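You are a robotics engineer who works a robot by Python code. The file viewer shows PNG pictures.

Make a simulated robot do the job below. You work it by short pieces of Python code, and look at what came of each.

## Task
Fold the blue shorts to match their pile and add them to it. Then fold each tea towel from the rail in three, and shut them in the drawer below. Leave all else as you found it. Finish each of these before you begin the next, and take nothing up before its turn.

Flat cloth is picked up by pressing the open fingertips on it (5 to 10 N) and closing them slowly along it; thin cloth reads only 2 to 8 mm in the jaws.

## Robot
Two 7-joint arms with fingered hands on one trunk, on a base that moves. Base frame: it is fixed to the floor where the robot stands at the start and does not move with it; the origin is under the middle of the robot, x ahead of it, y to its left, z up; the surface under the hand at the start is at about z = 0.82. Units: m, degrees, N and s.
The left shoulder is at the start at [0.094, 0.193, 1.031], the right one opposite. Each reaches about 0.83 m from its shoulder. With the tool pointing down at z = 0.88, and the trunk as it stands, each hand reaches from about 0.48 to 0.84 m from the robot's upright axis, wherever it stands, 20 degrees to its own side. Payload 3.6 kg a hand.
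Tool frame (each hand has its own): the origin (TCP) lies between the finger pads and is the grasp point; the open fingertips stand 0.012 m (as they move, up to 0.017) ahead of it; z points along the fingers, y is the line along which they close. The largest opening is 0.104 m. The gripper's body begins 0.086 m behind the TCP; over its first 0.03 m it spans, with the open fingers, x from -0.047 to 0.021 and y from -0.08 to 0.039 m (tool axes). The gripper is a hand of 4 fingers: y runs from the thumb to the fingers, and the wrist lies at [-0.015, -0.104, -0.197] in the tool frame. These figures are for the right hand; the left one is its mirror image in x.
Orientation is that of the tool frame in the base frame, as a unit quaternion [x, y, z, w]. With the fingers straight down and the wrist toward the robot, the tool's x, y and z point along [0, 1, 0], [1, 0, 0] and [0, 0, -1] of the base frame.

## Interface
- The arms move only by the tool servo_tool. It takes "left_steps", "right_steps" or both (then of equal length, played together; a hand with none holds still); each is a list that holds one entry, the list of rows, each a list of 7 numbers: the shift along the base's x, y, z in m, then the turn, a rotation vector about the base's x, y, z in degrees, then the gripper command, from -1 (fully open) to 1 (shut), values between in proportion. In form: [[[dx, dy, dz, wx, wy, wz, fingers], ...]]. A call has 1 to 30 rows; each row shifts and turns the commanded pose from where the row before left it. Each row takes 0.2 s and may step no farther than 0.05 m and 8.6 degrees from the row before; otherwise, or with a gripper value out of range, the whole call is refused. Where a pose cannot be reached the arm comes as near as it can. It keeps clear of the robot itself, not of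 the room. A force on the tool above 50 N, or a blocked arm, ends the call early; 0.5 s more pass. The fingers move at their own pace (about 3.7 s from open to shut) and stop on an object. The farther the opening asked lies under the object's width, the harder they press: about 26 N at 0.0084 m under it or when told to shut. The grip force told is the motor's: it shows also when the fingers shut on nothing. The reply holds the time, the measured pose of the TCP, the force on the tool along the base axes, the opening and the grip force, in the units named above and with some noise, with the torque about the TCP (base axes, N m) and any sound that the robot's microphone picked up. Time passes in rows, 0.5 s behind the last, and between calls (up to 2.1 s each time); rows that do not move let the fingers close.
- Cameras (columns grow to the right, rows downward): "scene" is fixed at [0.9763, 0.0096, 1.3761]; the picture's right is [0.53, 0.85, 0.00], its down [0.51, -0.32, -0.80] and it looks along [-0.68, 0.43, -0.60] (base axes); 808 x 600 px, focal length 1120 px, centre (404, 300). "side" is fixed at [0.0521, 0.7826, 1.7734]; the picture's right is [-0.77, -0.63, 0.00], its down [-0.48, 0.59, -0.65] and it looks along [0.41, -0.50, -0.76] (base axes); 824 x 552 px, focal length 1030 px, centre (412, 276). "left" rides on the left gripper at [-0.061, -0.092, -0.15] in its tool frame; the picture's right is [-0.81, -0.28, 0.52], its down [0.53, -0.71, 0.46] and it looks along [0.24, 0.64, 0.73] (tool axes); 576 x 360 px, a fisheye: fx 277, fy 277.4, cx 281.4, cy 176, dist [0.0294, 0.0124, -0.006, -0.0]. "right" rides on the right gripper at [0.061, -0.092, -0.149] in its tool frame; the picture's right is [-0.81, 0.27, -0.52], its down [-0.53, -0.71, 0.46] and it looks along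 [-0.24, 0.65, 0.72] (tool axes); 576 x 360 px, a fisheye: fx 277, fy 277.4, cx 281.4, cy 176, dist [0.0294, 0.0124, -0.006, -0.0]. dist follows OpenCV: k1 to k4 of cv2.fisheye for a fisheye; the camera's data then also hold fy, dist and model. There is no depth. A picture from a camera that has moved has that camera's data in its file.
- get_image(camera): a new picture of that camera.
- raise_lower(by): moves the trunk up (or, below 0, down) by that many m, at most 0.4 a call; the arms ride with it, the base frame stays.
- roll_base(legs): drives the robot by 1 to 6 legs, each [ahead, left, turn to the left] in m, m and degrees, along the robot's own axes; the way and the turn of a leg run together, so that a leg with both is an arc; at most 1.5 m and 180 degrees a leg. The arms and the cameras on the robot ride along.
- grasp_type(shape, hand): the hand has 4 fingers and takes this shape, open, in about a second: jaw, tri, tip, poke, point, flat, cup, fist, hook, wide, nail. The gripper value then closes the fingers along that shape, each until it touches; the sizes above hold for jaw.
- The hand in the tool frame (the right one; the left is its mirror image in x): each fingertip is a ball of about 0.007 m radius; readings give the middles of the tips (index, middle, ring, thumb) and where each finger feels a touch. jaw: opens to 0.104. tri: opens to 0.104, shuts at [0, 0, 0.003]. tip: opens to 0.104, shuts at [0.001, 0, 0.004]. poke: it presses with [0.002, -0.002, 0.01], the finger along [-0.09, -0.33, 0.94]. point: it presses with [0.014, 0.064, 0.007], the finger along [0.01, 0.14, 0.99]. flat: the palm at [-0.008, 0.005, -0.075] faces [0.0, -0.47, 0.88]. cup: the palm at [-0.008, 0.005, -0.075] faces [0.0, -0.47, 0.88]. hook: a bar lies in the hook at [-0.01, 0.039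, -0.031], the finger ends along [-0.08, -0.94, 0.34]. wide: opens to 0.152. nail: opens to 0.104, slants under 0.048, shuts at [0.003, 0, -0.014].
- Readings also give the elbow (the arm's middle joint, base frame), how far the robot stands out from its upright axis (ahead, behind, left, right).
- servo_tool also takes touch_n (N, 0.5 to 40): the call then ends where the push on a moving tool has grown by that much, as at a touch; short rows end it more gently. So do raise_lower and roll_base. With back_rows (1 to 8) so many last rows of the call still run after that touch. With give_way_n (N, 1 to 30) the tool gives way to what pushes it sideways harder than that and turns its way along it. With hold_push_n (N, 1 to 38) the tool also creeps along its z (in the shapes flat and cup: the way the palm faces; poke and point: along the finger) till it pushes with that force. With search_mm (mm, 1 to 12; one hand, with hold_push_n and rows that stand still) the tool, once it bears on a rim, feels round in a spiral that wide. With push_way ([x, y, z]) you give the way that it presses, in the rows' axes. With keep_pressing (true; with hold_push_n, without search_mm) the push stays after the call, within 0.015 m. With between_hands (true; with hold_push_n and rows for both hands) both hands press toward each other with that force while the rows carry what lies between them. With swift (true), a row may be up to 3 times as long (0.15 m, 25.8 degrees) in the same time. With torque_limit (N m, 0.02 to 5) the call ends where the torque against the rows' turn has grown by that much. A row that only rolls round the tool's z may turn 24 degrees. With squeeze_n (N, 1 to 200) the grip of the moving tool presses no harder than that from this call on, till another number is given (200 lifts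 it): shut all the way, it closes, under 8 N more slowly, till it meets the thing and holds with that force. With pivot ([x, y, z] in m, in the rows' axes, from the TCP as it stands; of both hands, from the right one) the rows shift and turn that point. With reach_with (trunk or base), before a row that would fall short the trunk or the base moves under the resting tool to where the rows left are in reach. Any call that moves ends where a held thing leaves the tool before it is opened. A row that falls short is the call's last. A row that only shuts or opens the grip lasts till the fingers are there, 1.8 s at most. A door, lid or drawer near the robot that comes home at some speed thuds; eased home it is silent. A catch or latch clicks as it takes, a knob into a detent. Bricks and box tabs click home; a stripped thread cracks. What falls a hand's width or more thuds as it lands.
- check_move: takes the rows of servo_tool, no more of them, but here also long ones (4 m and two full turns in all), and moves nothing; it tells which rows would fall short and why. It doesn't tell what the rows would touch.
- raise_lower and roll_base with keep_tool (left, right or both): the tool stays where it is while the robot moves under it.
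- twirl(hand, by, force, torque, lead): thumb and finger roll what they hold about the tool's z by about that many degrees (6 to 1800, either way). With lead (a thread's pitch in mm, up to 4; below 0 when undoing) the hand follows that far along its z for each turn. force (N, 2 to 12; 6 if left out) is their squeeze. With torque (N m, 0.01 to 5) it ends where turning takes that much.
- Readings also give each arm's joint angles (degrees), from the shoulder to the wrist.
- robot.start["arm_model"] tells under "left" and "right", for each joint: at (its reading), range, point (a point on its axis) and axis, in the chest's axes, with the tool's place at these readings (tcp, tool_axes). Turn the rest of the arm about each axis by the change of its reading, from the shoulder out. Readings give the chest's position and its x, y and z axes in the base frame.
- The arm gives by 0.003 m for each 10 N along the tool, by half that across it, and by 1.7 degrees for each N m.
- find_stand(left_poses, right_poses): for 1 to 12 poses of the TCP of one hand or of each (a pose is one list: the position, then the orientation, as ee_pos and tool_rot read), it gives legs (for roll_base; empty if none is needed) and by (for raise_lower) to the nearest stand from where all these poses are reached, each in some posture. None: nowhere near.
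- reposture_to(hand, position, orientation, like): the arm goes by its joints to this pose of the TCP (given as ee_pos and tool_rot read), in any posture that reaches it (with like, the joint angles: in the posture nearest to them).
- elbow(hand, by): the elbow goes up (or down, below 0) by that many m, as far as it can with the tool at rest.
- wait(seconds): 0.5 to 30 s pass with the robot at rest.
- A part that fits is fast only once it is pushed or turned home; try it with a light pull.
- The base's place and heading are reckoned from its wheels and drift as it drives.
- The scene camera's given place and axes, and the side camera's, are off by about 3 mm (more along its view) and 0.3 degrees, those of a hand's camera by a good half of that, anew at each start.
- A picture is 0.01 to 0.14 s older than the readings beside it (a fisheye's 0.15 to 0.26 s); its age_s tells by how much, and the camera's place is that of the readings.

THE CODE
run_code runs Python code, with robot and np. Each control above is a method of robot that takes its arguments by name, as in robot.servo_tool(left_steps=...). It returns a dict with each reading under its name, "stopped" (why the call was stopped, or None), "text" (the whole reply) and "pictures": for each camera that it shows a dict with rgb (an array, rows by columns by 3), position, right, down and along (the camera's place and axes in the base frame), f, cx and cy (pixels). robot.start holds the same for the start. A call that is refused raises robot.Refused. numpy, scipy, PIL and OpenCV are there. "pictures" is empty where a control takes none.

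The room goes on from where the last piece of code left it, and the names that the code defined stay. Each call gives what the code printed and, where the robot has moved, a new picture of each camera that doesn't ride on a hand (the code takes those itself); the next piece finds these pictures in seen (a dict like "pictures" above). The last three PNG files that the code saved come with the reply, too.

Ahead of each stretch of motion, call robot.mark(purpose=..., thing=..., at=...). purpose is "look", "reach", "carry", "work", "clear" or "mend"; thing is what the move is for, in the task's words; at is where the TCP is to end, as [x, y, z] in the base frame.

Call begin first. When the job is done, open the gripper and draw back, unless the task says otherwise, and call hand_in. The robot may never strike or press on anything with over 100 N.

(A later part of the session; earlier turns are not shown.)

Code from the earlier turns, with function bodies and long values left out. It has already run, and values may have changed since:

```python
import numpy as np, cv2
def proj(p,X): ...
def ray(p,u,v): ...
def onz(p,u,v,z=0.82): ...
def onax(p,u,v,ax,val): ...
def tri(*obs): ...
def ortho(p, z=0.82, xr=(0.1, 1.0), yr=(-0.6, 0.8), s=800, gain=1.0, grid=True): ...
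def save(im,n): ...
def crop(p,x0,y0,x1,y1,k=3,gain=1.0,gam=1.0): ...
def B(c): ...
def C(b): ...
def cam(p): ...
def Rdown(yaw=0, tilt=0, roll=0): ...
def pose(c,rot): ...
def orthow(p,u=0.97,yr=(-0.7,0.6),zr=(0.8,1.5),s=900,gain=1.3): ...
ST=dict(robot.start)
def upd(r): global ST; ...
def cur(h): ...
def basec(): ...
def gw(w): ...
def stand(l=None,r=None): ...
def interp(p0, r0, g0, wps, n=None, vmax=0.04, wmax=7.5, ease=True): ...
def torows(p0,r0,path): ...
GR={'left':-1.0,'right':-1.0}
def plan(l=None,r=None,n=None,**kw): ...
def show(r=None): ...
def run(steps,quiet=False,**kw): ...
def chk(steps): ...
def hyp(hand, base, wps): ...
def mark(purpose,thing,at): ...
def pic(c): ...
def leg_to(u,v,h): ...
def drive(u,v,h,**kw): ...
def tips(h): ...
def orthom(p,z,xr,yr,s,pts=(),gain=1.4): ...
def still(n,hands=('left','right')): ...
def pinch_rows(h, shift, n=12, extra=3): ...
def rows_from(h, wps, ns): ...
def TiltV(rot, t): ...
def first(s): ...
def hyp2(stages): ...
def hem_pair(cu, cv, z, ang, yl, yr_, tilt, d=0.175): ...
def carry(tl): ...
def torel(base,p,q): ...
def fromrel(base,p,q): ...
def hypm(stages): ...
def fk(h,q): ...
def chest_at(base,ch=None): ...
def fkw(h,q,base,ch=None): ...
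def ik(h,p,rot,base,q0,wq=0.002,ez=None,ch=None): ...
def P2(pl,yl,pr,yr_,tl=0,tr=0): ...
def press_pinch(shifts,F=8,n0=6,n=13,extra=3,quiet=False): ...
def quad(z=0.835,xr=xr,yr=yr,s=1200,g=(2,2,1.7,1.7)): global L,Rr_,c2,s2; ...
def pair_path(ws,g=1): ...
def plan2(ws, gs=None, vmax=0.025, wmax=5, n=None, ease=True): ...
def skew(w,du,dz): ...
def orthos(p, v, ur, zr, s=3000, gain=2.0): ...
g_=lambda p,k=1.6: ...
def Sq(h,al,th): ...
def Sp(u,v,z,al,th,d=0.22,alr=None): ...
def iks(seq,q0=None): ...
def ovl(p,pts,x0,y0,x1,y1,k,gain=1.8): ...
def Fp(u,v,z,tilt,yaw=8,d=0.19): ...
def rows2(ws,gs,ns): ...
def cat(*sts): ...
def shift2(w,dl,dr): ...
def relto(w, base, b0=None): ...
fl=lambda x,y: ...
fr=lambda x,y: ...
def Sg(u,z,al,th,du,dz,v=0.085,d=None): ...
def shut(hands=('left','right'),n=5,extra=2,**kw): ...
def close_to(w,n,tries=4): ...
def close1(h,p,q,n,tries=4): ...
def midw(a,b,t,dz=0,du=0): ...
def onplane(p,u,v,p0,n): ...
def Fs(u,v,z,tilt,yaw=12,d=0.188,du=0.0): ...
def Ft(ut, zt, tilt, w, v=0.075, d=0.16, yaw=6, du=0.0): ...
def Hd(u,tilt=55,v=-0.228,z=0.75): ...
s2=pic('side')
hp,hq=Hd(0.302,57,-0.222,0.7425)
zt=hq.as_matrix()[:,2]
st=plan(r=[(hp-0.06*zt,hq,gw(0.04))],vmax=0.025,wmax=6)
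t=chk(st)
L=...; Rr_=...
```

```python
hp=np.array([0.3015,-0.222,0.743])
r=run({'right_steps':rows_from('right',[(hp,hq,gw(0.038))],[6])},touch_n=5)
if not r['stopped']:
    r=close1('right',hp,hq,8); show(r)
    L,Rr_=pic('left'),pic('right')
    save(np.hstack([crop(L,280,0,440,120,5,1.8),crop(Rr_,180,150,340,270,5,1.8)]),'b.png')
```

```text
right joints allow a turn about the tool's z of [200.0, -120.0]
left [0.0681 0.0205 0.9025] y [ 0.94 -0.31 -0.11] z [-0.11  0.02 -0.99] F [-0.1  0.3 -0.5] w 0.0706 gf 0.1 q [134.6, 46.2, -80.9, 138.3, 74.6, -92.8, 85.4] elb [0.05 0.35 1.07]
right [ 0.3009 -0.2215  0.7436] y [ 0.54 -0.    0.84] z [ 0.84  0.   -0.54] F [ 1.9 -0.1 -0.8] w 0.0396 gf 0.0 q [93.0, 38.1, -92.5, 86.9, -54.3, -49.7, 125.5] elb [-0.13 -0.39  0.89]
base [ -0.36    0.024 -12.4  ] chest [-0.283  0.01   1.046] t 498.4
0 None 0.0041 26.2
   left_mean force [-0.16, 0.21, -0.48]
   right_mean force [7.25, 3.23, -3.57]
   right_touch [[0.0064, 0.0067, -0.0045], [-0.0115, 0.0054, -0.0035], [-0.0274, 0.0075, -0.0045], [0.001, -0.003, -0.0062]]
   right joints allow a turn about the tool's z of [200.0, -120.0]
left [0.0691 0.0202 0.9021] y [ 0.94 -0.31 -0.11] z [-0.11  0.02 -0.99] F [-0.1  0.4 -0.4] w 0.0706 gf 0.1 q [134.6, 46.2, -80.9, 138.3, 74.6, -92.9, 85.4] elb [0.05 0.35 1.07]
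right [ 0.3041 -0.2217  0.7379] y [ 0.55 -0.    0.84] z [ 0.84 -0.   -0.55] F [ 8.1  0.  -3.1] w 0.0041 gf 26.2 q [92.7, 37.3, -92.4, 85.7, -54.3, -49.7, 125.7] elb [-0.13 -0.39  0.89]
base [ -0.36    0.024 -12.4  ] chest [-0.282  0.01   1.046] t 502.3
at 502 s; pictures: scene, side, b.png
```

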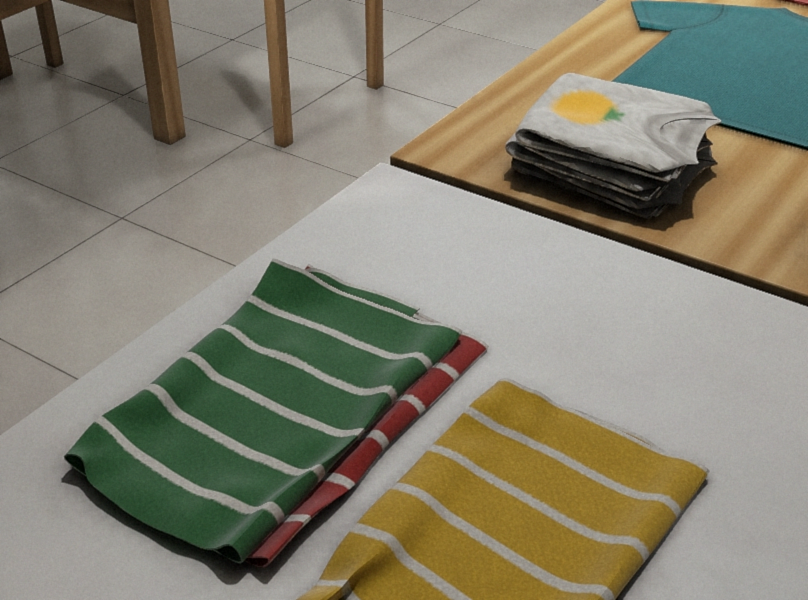

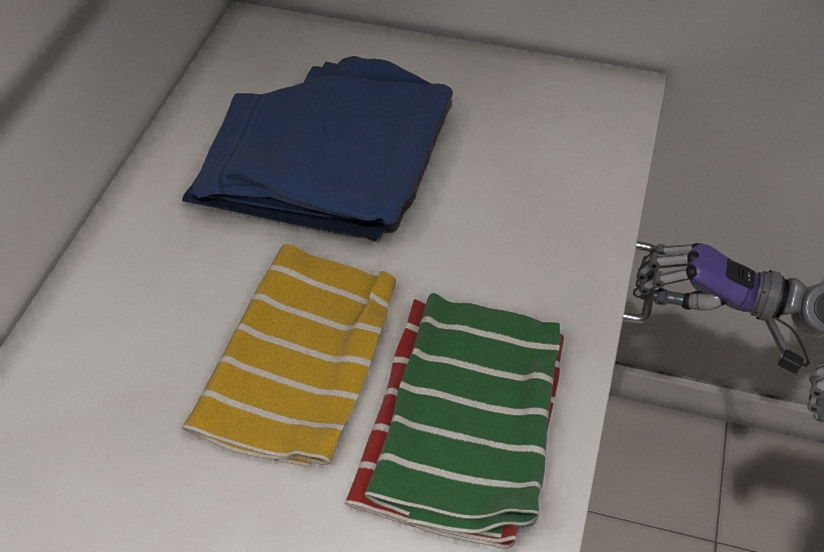

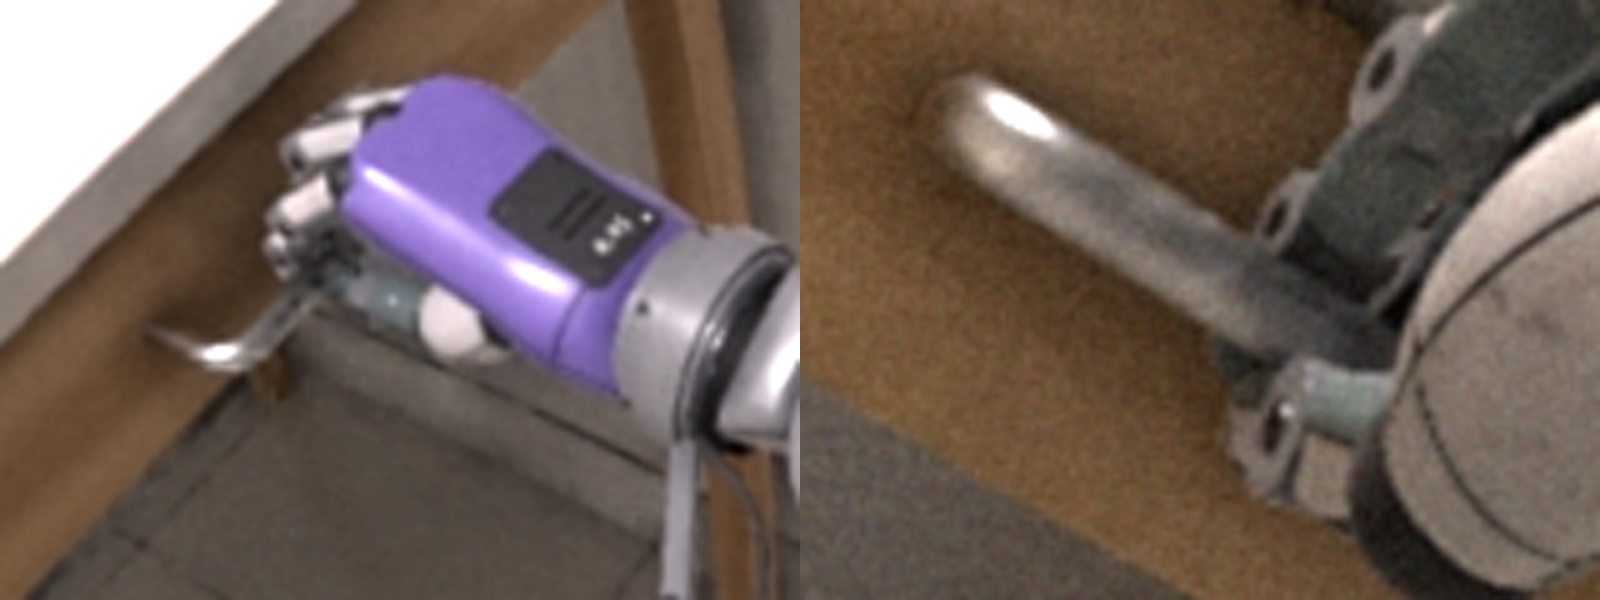

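```python
def pull_rows(steps_): return {'right_steps':[[B(np.array([-s,0,0])).round(5).tolist()+[0,0,0,1.0] for s in steps_]]}
mark('work','drawer',[0.05,-0.222,0.74])
r=run(pull_rows([0.004,0.007,0.01,0.012,0.014]+[0.015]*6+[0.012,0.008,0.004]),give_way_n=8)
L,Rr_=pic('left'),pic('right')
save(np.vstack([crop(L,0,0,576,360,2,1.5),crop(Rr_,0,0,576,360,2,1.5)]),'b.png')
```

```text
right_touch [[0.0059, 0.0054, -0.0041], [-0.0089, 0.0037, -0.003], [-0.0276, 0.0069, -0.0054], [0.0, -0.0022, -0.0062]]
   right joints allow a turn about the tool's z of [180.0, -110.0]
left [0.0689 0.0203 0.9022] y [ 0.94 -0.31 -0.11] z [-0.11  0.02 -0.99] F [-0.1  0.4 -0.5] w 0.0706 gf 0.0 q [134.6, 46.2, -80.9, 138.3, 74.6, -92.8, 85.4] elb [0.04 0.35 1.07]
right [ 0.1429 -0.2221  0.7378] y [ 0.55 -0.01  0.84] z [ 0.84 -0.   -0.55] F [ 6.5  0.6 -4.4] w 0.0029 gf 26.0 q [78.6, 56.2, -92.4, 117.5, -61.9, -63.5, 117.3] elb [-0.23 -0.45  0.89]
base [ -0.36    0.024 -12.4  ] chest [-0.282  0.01   1.046] t 505.5
at 506 s; pictures: scene, side, b.png
```

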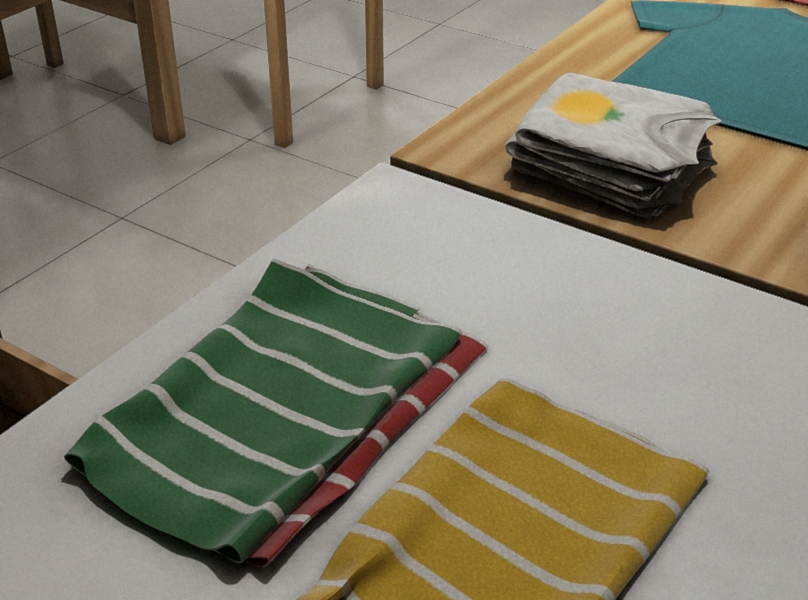

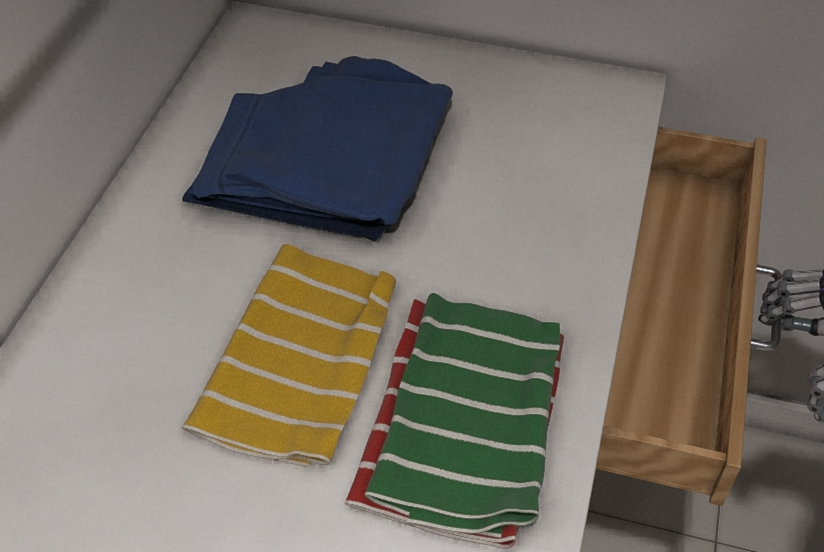

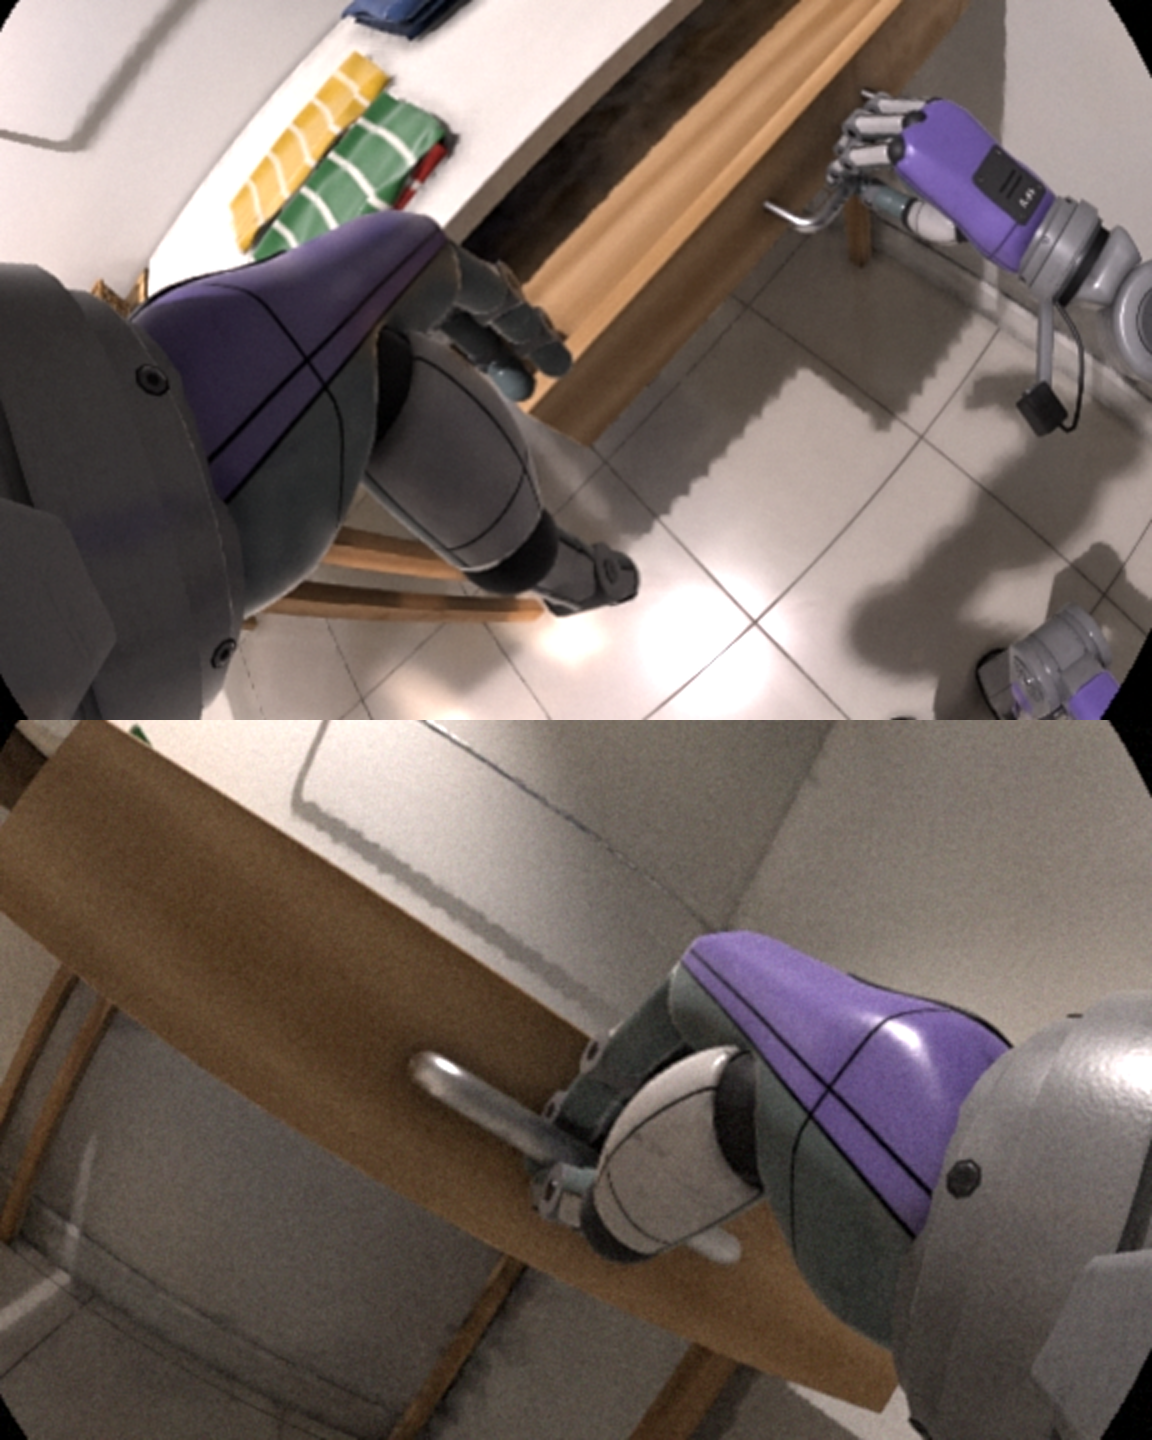

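```python
s2=pic('side'); c2=pic('scene')
save(crop(s2,580,110,800,520,3,1.6),'a.png')
save(crop(L,220,0,460,230,4,3.0,0.8),'b.png')
print('front top-left corner',tri((s2,741,463),(L,265,204)))
print('front bottom-left corner',tri((s2,721,504),(L,293,222)))
```

```text
front top-left corner (array([0.1739, 0.0422, 0.7919]), [[0.1, 0.0], [-0.1, -0.0]])
front bottom-left corner (array([0.1761, 0.0457, 0.7059]), [[-0.1, -0.3], [-0.0, 0.3]])
at 506 s; pictures: a.png, b.png
```

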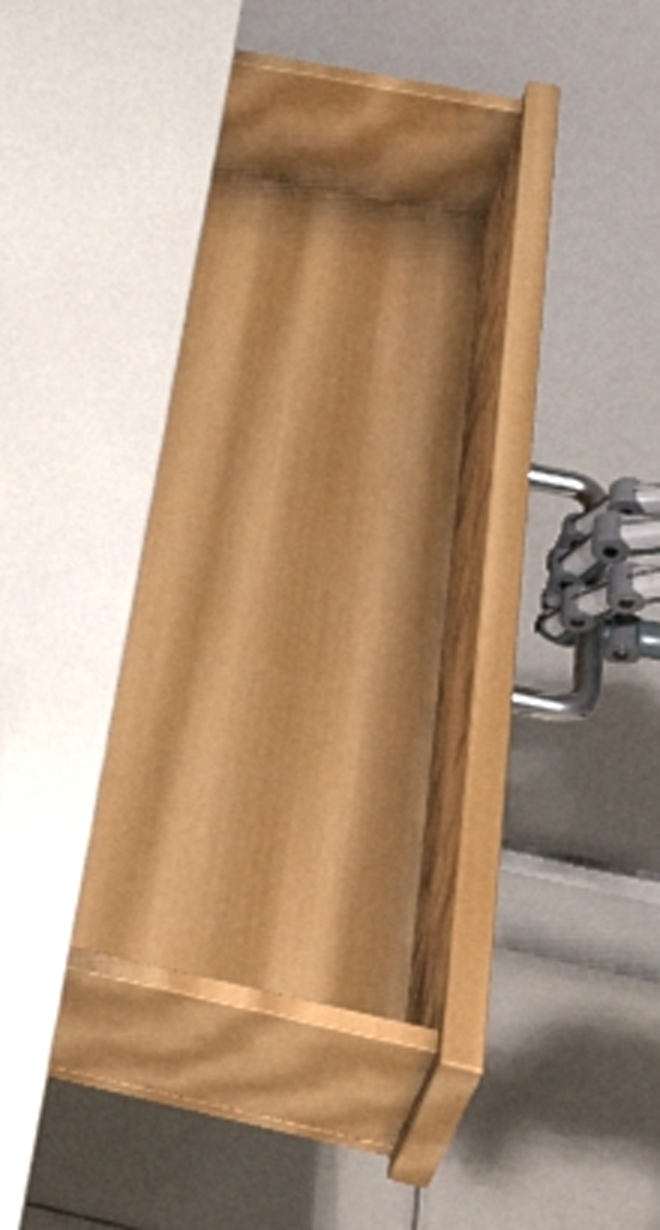

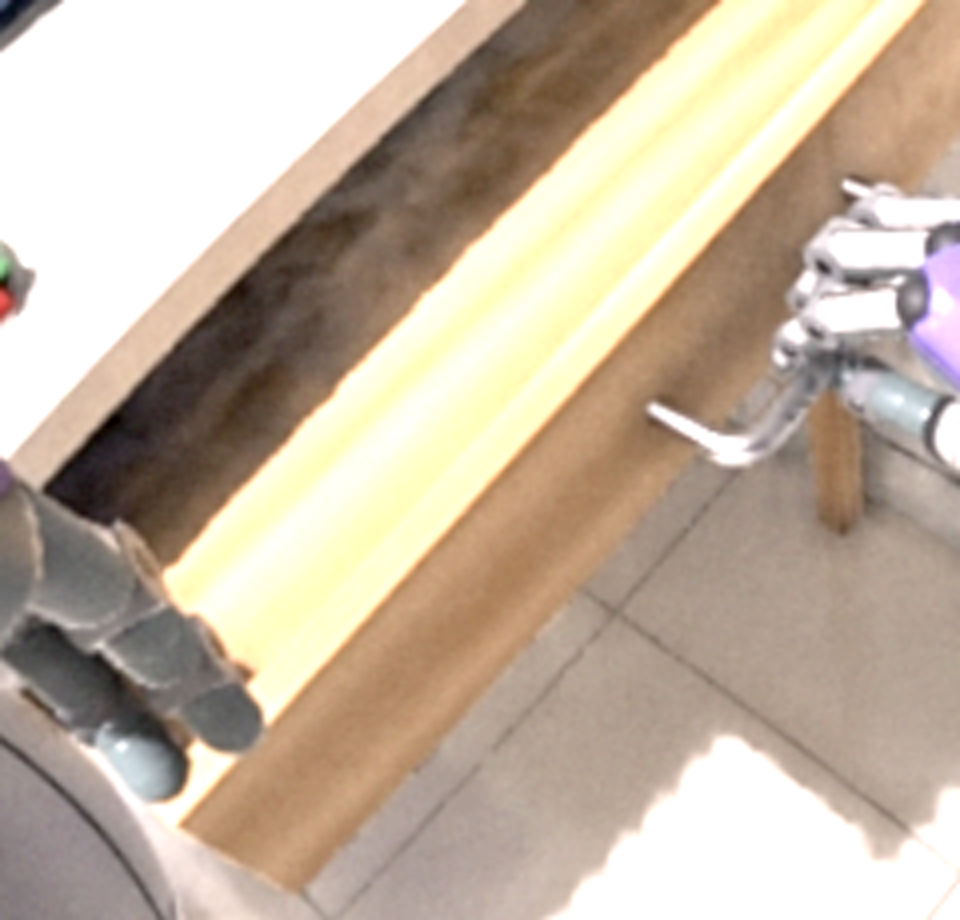

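```python
f=lambda x,y:(580+x/3,110+y/3)
print('front top corners',[onz(s2,*f(*p),0.792).round(3) for p in [(558,87),(527,83),(483,1072),(443,1063)]])
ui=onz(s2,*f(443,1063),0.792)[0]
print('inner plane u',ui)
for nm,p in [('R top inner',(520,113)),('R floor',(483,215)),('L top inner',(437,1030)),('L top outer',(436,1052)),('L bottom outer',(390,1150))]:
    print(nm,onax(s2,*f(*p),0,ui).round(3))
print('floor seen by left cam up to',onz(L,220+330/4,215/4,0.717).round(3))
```

```text
front top corners [array([ 0.174, -0.503,  0.792]), array([ 0.188, -0.502,  0.792]), array([0.174, 0.048, 0.792]), array([0.188, 0.048, 0.792])]
inner plane u 0.18785468706618247
R top inner [ 0.188 -0.493  0.781]
R floor [ 0.188 -0.501  0.706]
L top inner [0.188 0.023 0.775]
L top outer [0.188 0.033 0.776]
L bottom outer [0.188 0.031 0.698]
floor seen by left cam up to [ 0.412 -0.198  0.717]
at 506 s; pictures: none, as the robot has not moved
```

```python
st=pull_rows([0.005]*24)
t=chk(st)
if t.startswith('every'):
    r=run(st,touch_n=12)
    L,Rr_=pic('left'),pic('right')
    save(np.vstack([crop(L,0,0,576,360,2,1.5),crop(Rr_,0,0,576,360,2,1.5)]),'b.png')
```

```text
check: every row is in reach
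right fingertips at the last pose, as now bent (base frame): [[0.112, -0.186, 0.746], [0.116, -0.201, 0.745], [0.123, -0.217, 0.751], [0.108, -0.194, 0.739]]
   right_touch [[0.006, 0.0064, -0.0051], [-0.0098, 0.004, -0.0032], [-0.0268, 0.0071, -0.0047], [0.0001, -0.0016, -0.0066]]
   right joints allow a turn about the tool's z of [140.0, -80.0]
left [0.0688 0.02   0.9022] y [ 0.94 -0.31 -0.11] z [-0.11  0.02 -0.99] F [-0.2  0.2 -0.4] w 0.0706 gf 0.0 q [134.6, 46.2, -80.9, 138.3, 74.6, -92.8, 85.4] elb [0.05 0.35 1.07]
right [ 0.0227 -0.2222  0.7379] y [ 0.55 -0.01  0.84] z [ 0.84 -0.   -0.55] F [ 7.1 -2.  -5.8] w 0.0022 gf 25.4 q [67.0, 67.0, -98.8, 131.5, -76.7, -74.2, 117.3] elb [-0.3  -0.47  0.9 ]
base [ -0.36    0.024 -12.4  ] chest [-0.283  0.01   1.046] t 510.7
at 511 s; pictures: scene, side, b.png
```

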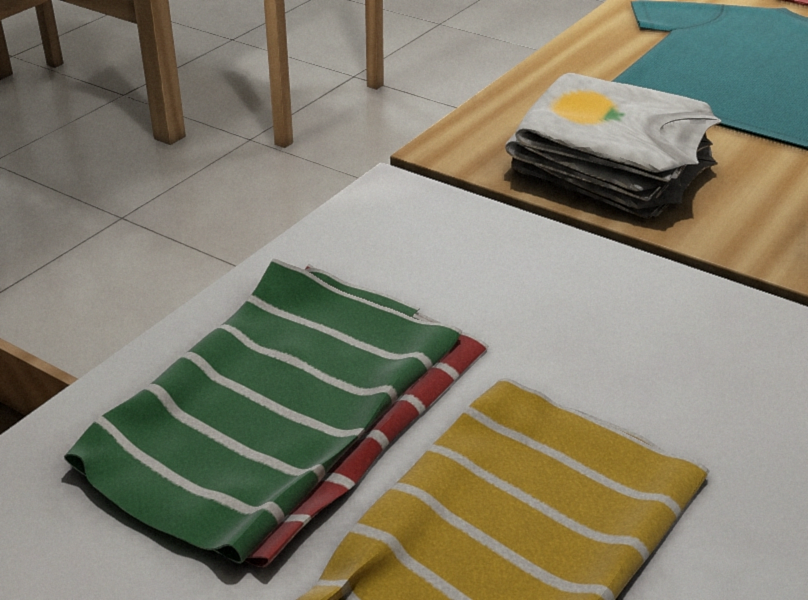

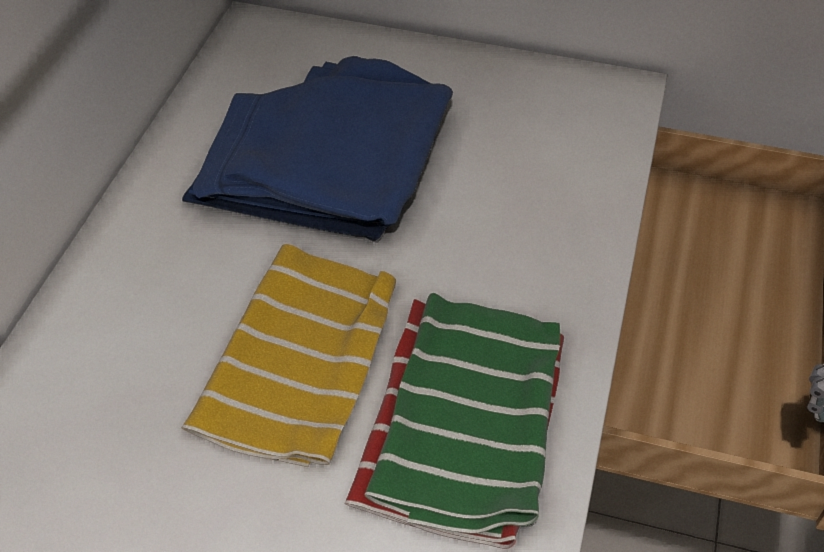

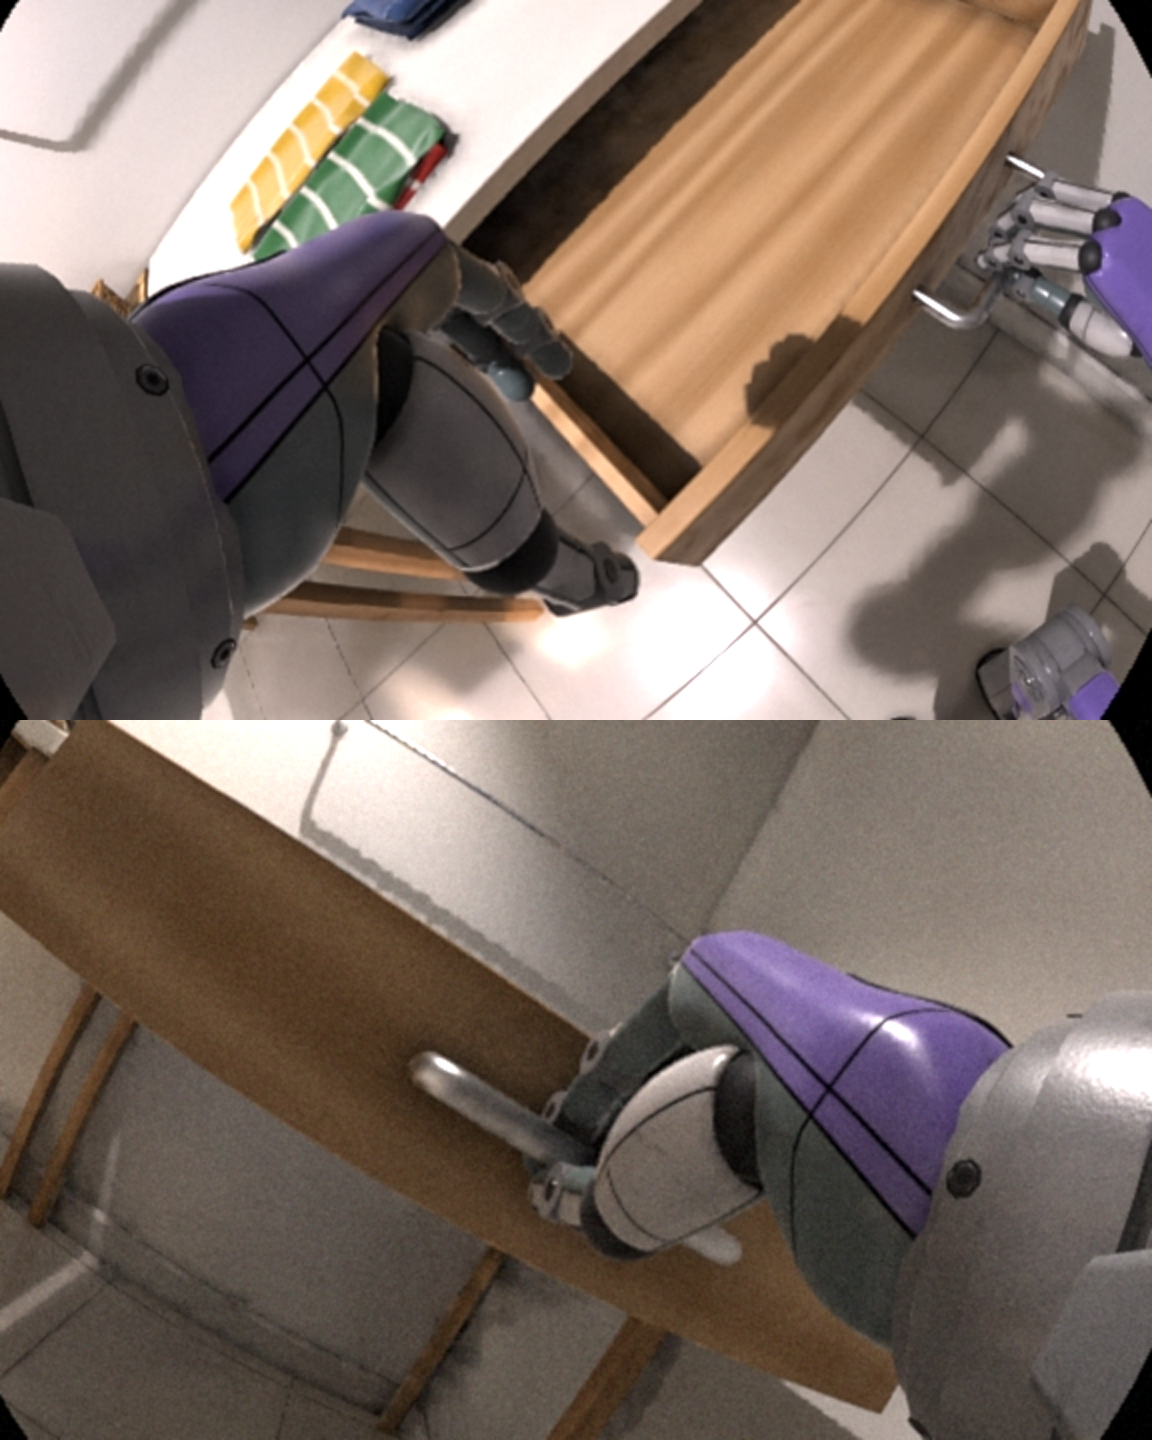

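```python
bS=(-0.18,0.02,-12)
Ws=0.06
sl0=Ft(0.463,0.875,-12,Ws,v=0.078,d=0.165,yaw=8)
sl1=Ft(0.463,0.840,-12,Ws,v=0.078,d=0.165,yaw=8)
sl2=Ft(0.42,0.838,-12,Ws,v=-0.18,d=0.165,yaw=8)
sl3=Ft(0.347,0.838,-12,Ws,v=-0.232,d=0.165,yaw=8)
g0=Sp(0.295,-0.237,0.83,55,80,0.33)
g1=Sp(0.299,-0.237,0.82,55,80,0.205)
d1=Sp(0.22,-0.237,0.77,55,72,0.205)
d2=Sp(0.17,-0.237,0.738,52,85,0.205)
d3=Sp(0.17,-0.237,0.80,40,85,0.27)
q0={'right':[128,44,-83,137,72,-92,86]}
iks([(bS,[sl0,sl1,sl2,sl3,g0,g1,d1,d2,d3])],q0=q0)
```

```text
(-0.18, 0.02, -12) [0.43 0.08 0.89] [130, 60, -82, 102, 77, -82, 47] e0.0 el[0.18 0.4  1.05] | [130, 4, -83, 70, 74, -80, 47] e0.0 el[ 0.18 -0.25  1.06]
(-0.18, 0.02, -12) [0.43 0.08 0.85] [126, 61, -84, 103, 74, -78, 48] e0.0 el[0.18 0.41 1.03] | [127, 5, -85, 71, 72, -77, 48] e0.0 el[ 0.18 -0.25  1.04]
(-0.18, 0.02, -12) [ 0.38 -0.18  0.85] [128, 22, -86, 93, 68, -86, 76] e0.0 el[0.26 0.21 1.04] | [124, 43, -81, 90, 79, -74, 27] e0.0 el[ 0.07 -0.43  1.03]
(-0.18, 0.02, -12) [ 0.31 -0.23  0.85] [128, 14, -87, 99, 68, -92, 89] e0.0 el[0.26 0.17 1.04] | [123, 60, -80, 105, 81, -74, 26] e0.0 el[-0.   -0.47  1.03]
(-0.18, 0.02, -12) [ 0.3  -0.24  0.83] [87, 29, -47, 124, 61, -105, 172] e0.0 el[0.21 0.27 0.87] | [119, 68, -82, 83, 105, -81, 90] e0.0 el[-0.04 -0.49  1.02]
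(-0.18, 0.02, -12) [ 0.3  -0.24  0.82] [88, 18, -50, 115, 54, -106, 172] e0.0 el[0.21 0.21 0.86] | [118, 66, -83, 93, 102, -76, 102] e0.0 el[-0.04 -0.49  1.01]
(-0.18, 0.02, -12) [ 0.22 -0.24  0.77] [70, 14, -55, 131, 28, -112, 172] e0.0 el[0.14 0.2  0.78] | [111, 84, -88, 113, 97, -57, 100] e0.0 el[-0.13 -0.5   1.02]
(-0.18, 0.02, -12) [ 0.17 -0.24  0.74] [62, 10, -52, 129, 32, -115, 172] e0.004 el[0.11 0.19 0.76] | [110, 84, -90, 115, 95, -67, 105] e0.0 el[-0.13 -0.5   1.01]
(-0.18, 0.02, -12) [ 0.17 -0.24  0.8 ] [75, 19, -51, 132, 53, -115, 172] e0.0328 el[0.17 0.23 0.81] | [118, 86, -84, 120, 89, -82, 112] e0.0 el[-0.14 -0.5   1.03]
at 511 s; pictures: none, as the robot has not moved
```

```python
def seq_for(vc):
    return [Ft(0.463,0.840,-8,Ws,v=0.078,d=0.165,yaw=8),Ft(0.347,0.838,-8,Ws,v=vc,d=0.165,yaw=8),Sp(0.295,vc,0.83,55,80,0.31),Sp(0.299,vc,0.82,55,80,0.205),Sp(0.22,vc,0.77,52,72,0.205),Sp(0.17,vc,0.738,48,82,0.205),Sp(0.17,vc,0.80,42,82,0.26)]
def trace(b,ws,q0,sub=3):
    out={}
    for h,i in(('left',0),('right',2)):
        q=q0[h]; rec=[]
        for a,c in zip([ws[0]]+ws[:-1],ws):
            for t in np.arange(1,sub+1)/sub:
                m=midw(a,c,t); s=ik(h,m[i],m[i+1],b,q); q=s[0]; rec.append(np.r_[s[0],s[1],s[2]])
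        out[h]=np.array(rec)
    return out
q0={'left':[134,46,-81,138,74,-92,85],'right':[128,44,-83,137,72,-92,86]}
for vc in (-0.20,):
  for b in [(-0.28,0.0,0),(-0.28,-0.03,0),(-0.33,-0.03,0),(-0.28,0.0,-10),(-0.33,-0.05,-5),(-0.30,-0.02,5)]:
    o=trace(b,seq_for(vc),q0,2); l,r_=o['left'],o['right']
    print(vc,b,'L j7max',l[:,6].max().round(),'j6min',l[:,5].min().round(),'j4',l[:,3].min().round(),l[:,3].max().round(),'err',l[:,7].max(),'elz',l[:,10].min(),'| R err',r_[:,7].max(),'j4',r_[:,3].min().round(),'elv',r_[:,9].min(),'elz',r_[:,10].min())
```

```text
-0.2 (-0.28, 0.0, 0) L j7max 172.0 j6min -115.0 j4 64.0 114.0 err 0.0001 elz 0.86 | R err 0.0 j4 53.0 elv -0.5 elz 1.01
-0.2 (-0.28, -0.03, 0) L j7max 172.0 j6min -113.0 j4 64.0 118.0 err 0.0 elz 0.88 | R err 0.0 j4 48.0 elv -0.53 elz 1.01
-0.2 (-0.33, -0.03, 0) L j7max 170.0 j6min -95.0 j4 34.0 107.0 err 0.0 elz 0.92 | R err 0.095 j4 2.0 elv -0.34 elz 0.98
-0.2 (-0.28, 0.0, -10) L j7max 172.0 j6min -115.0 j4 76.0 123.0 err 0.0066 elz 0.83 | R err 0.0 j4 22.0 elv -0.51 elz 0.99
-0.2 (-0.33, -0.05, -5) L j7max 171.0 j6min -95.0 j4 45.0 114.0 err 0.0 elz 0.92 | R err 0.0918 j4 2.0 elv -0.35 elz 0.98
-0.2 (-0.3, -0.02, 5) L j7max 172.0 j6min -99.0 j4 45.0 108.0 err 0.0 elz 0.91 | R err 0.0 j4 49.0 elv -0.51 elz 1.02
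at 511 s; pictures: none, as the robot has not moved
```

```python
st=pull_rows([0.005]*7)
t=chk(st)
if t.startswith('every'): r=run(st,touch_n=12)
Ws=0.09
def seq_for(vc,us=0.449,vs=0.078):
    return [Ft(us,0.838,-8,Ws,v=vs,d=0.165,yaw=8),Ft(0.338,0.838,-8,Ws,v=vc,d=0.165,yaw=8),Ft(0.335,0.838,50,Ws,v=vc,d=0.165,yaw=8),Fp(0.313,vc,0.826,50,8,0.165),Fp(0.21,vc,0.785,35,8,0.165),Fp(0.175,vc,0.735,25,8,0.165),Fp(0.12,vc,0.75,-5,8,0.165)]
vc=-0.16
for b in [(-0.25,0.0,0),(-0.25,0.0,-8),(-0.29,0.0,-5),(-0.27,0.02,-12),(-0.27,-0.02,-12)]:
    o=trace(b,seq_for(vc),q0,2); l,r_=o['left'],o['right']
    print(vc,b,'L j7max',l[:,6].max().round(),'j6min',l[:,5].min().round(),'j4',l[:,3].min().round(),l[:,3].max().round(),'err',l[:,7].max(),'elz',l[:,10].min(),'| R err',r_[:,7].max(),'j4',r_[:,3].min().round(),r_[:,3].max().round(),'elv',r_[:,9].min(),'elz',r_[:,10].min())
```

```text
check: every row is in reach
right fingertips at the last pose, as now bent (base frame): [[0.079, -0.2, 0.746], [0.084, -0.215, 0.745], [0.092, -0.23, 0.75], [0.075, -0.208, 0.739]]
   right_touch [[0.0057, 0.0059, -0.0048], [-0.0095, 0.004, -0.0024], [-0.0272, 0.007, -0.0044], [0.0, -0.0014, -0.0061]]
   right joints allow a turn about the tool's z of [80.0, -80.0]
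left [0.0688 0.02   0.9022] y [ 0.94 -0.31 -0.11] z [-0.11  0.02 -0.99] F [-0.2  0.1 -0.5] w 0.0706 gf 0.1 q [134.6, 46.2, -80.9, 138.3, 74.6, -92.8, 85.4] elb [0.04 0.35 1.07]
right [-0.0125 -0.2222  0.7378] y [ 0.55 -0.01  0.84] z [ 0.84 -0.   -0.55] F [ 6.8 -2.9 -6.6] w 0.0019 gf 26.1 q [62.6, 69.6, -100.8, 133.8, -82.5, -77.3, 117.8] elb [-0.31 -0.47  0.91]
base [ -0.36    0.024 -12.4  ] chest [-0.283  0.01   1.046] t 512.5
-0.16 (-0.25, 0.0, 0) L j7max 110.0 j6min -113.0 j4 85.0 128.0 err 0.0 elz 0.93 | R err 0.0161 j4 77.0 144.0 elv -0.5 elz 0.97
-0.16 (-0.25, 0.0, -8) L j7max 132.0 j6min -115.0 j4 93.0 134.0 err 0.0 elz 0.98 | R err 0.0039 j4 65.0 144.0 elv -0.51 elz 0.93
-0.16 (-0.29, 0.0, -5) L j7max 106.0 j6min -108.0 j4 77.0 127.0 err 0.0 elz 0.92 | R err 0.0 j4 53.0 140.0 elv -0.5 elz 0.92
-0.16 (-0.27, 0.02, -12) L j7max 124.0 j6min -115.0 j4 91.0 131.0 err 0.0 elz 0.98 | R err 0.0 j4 52.0 138.0 elv -0.49 elz 0.89
-0.16 (-0.27, -0.02, -12) L j7max 106.0 j6min -115.0 j4 90.0 138.0 err 0.0 elz 0.88 | R err 0.0 j4 45.0 140.0 elv -0.52 elz 0.89
at 512 s; pictures: scene, side
```

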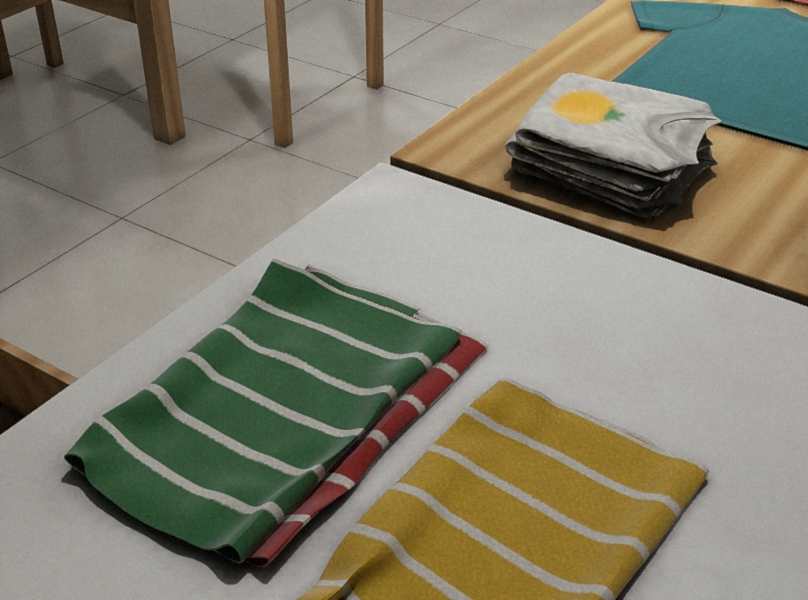

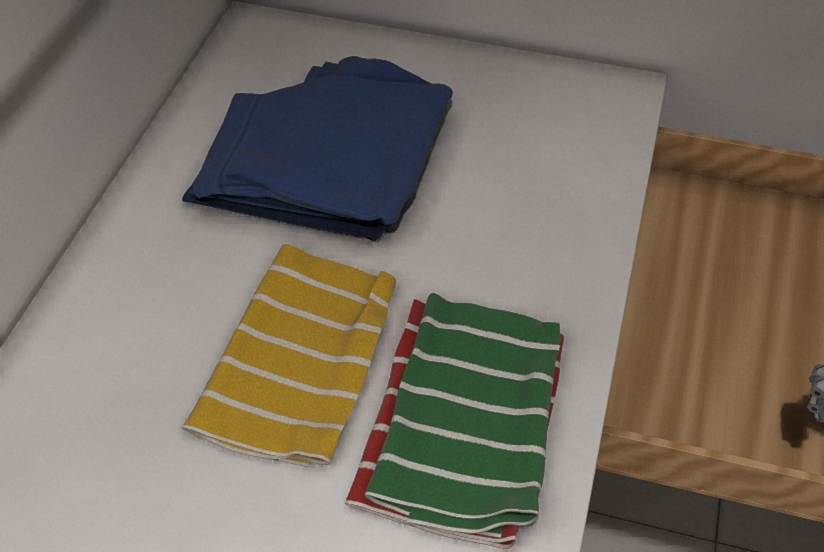

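```python
bS=(-0.295,0.015,-6)
hovS=Ft(0.449,0.885,-8,Ws,v=0.076,d=0.165,yaw=8)
wp=relto(hovS,bS); print(wp[0].round(3),wp[2].round(3))
pr,qr_=cur('right'); pl,ql_=cur('left')
RW=[(pr+[0.0,0,0.002],qr_,gw(0.04)),(pr+[-0.02,0,0.016],qr_,gw(0.04)),(np.array([-0.028,-0.22,0.795]),Hd(0,55)[1],gw(0.04)),(np.array([0.03,-0.205,0.85]),Hd(0,47)[1],gw(0.05)),(np.array([0.17,-0.15,0.89]),Hd(0,22)[1],gw(0.07)),(wp[2],wp[3],gw(Ws))]
nsr=[6,2,3,4,6,8]
stR=rows_from('right',RW,nsr)
stL=rows_from('left',[(pl,ql_,GR['left']),(wp[0],wp[1],gw(Ws))],[11,18])
st={'left_steps':stL,'right_steps':stR}
t=chk(st)
q=ST['right_joint angles']; b=tuple(basec())
for p,qq,g in RW:
    s=ik('right',p,qq,b,q); q=s[0]; print(s[0].astype(int),s[1],s[2])
print(hyp2([(bS,seq_for(vc))]))
```

```text
[0.345 0.089 0.896] [ 0.327 -0.075  0.896]
check: right hand would fall short: row 10, 11, 12, 13, 14, 15, 16, 17, 18, 19, 20, 21, 22, 23, 24 (row 10: joint 4 at its end (1 is at the shoulder); short by 0.005 m and 0.0 degrees; another posture of the arm reaches the last pose; with reach_with the robot looks for a place from which the rows are in reach)
left fingertips at the last pose, as now bent (base frame): [[0.321, 0.224, 0.886], [0.318, 0.241, 0.885], [0.317, 0.257, 0.889], [0.237, 0.216, 0.898]]
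right fingertips at the last pose, as now bent (base frame): [[0.329, 0.073, 0.897], [0.334, 0.058, 0.898], [0.347, 0.044, 0.899], [0.323, 0.063, 0.9]]
[  63   70 -101  135  -82  -77  117] 0.0 [-0.31 -0.47  0.91]
[  62   72 -102  139  -85  -78  116] 0.0 [-0.33 -0.48  0.92]
[  93   72 -133  144  -81  -85  116] 0.0092 [-0.29 -0.49  0.95]
[ 126   63 -147  144  -59  -81  122] 0.0387 [-0.21 -0.48  1.01]
[ 155   39 -122  130   34  -62  102] 0.0 [-0.12 -0.41  1.14]
[135   2 -92  48  82 -70  35] 0.0 [-0.   -0.23  1.08]
every row is in reach
at 512 s; pictures: scene, side
```

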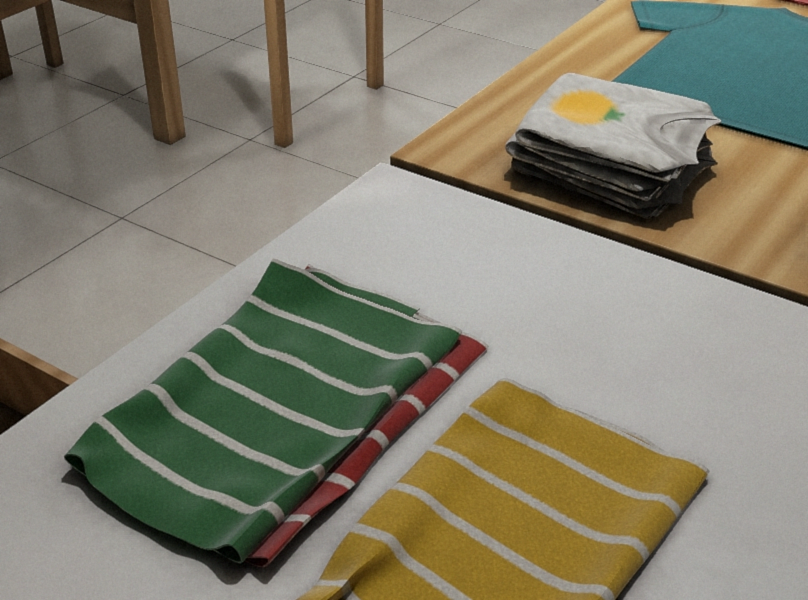

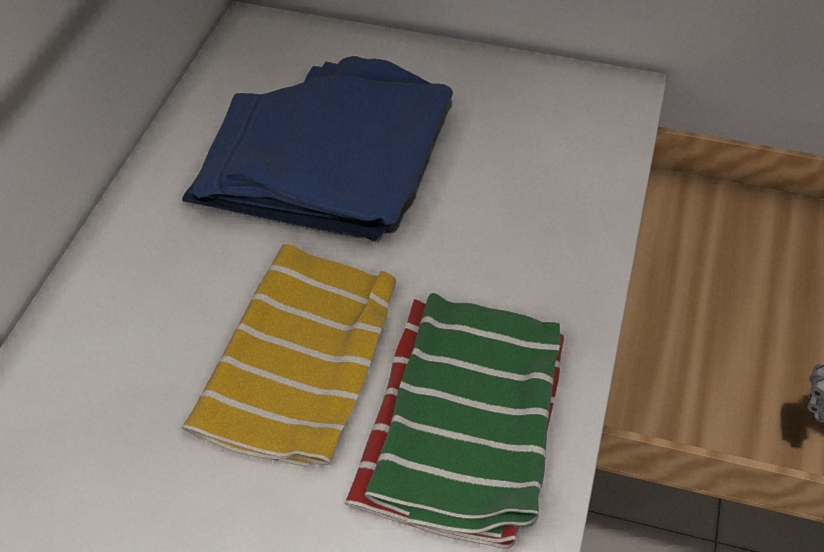

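```python
RW=[(pr+[0.0,0,0.002],qr_,gw(0.04)),(pr+[-0.02,0,0.016],Hd(0,60)[1],gw(0.04)),(np.array([-0.024,-0.222,0.805]),Hd(0,74)[1],gw(0.04)),(np.array([0.005,-0.22,0.855]),Hd(0,80)[1],gw(0.045)),(np.array([0.09,-0.20,0.875]),Hd(0,64)[1],gw(0.055)),(np.array([0.20,-0.16,0.888]),Hd(0,36)[1],gw(0.07)),(wp[2],wp[3],gw(Ws))]
nsr=[5,2,3,3,4,5,8]
stR=rows_from('right',RW,nsr)
stL=rows_from('left',[(pl,ql_,GR['left']),(wp[0],wp[1],gw(Ws))],[10,20])
st={'left_steps':stL,'right_steps':stR}
t=chk(st)
q=ST['right_joint angles']; b=tuple(basec())
for p,qq,g in RW:
    s=ik('right',p,qq,b,q); q=s[0]; print(s[0].astype(int),s[1],s[2])
print(np.abs(np.array(stR[0])[:,3:6]).max(), np.linalg.norm(np.array(stR[0])[:,3:6],axis=1).max())
```

```text
check: every row is in reach
left fingertips at the last pose, as now bent (base frame): [[0.32, 0.223, 0.887], [0.317, 0.24, 0.887], [0.316, 0.256, 0.89], [0.236, 0.215, 0.899]]
right fingertips at the last pose, as now bent (base frame): [[0.329, 0.073, 0.898], [0.334, 0.058, 0.899], [0.346, 0.045, 0.9], [0.323, 0.064, 0.901]]
[  63   70 -101  135  -82  -77  117] 0.0 [-0.31 -0.47  0.91]
[  61   71 -103  136  -89  -80  118] 0.0 [-0.32 -0.47  0.91]
[  62   70 -101  135  -99  -86  120] 0.0 [-0.32 -0.47  0.91]
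[ 67  70 -97 138 -97 -83 118] 0.0 [-0.31 -0.48  0.91]
[ 83  65 -89 144 -56 -71 101] 0.0 [-0.25 -0.47  0.92]
[109  46 -80 129   9 -72  78] 0.0 [-0.13 -0.43  0.97]
[122  -1 -61  48  53 -83  29] 0.0 [ 0.   -0.22  1.02]
5.11585 5.599997783517418
at 512 s; pictures: scene, side
```

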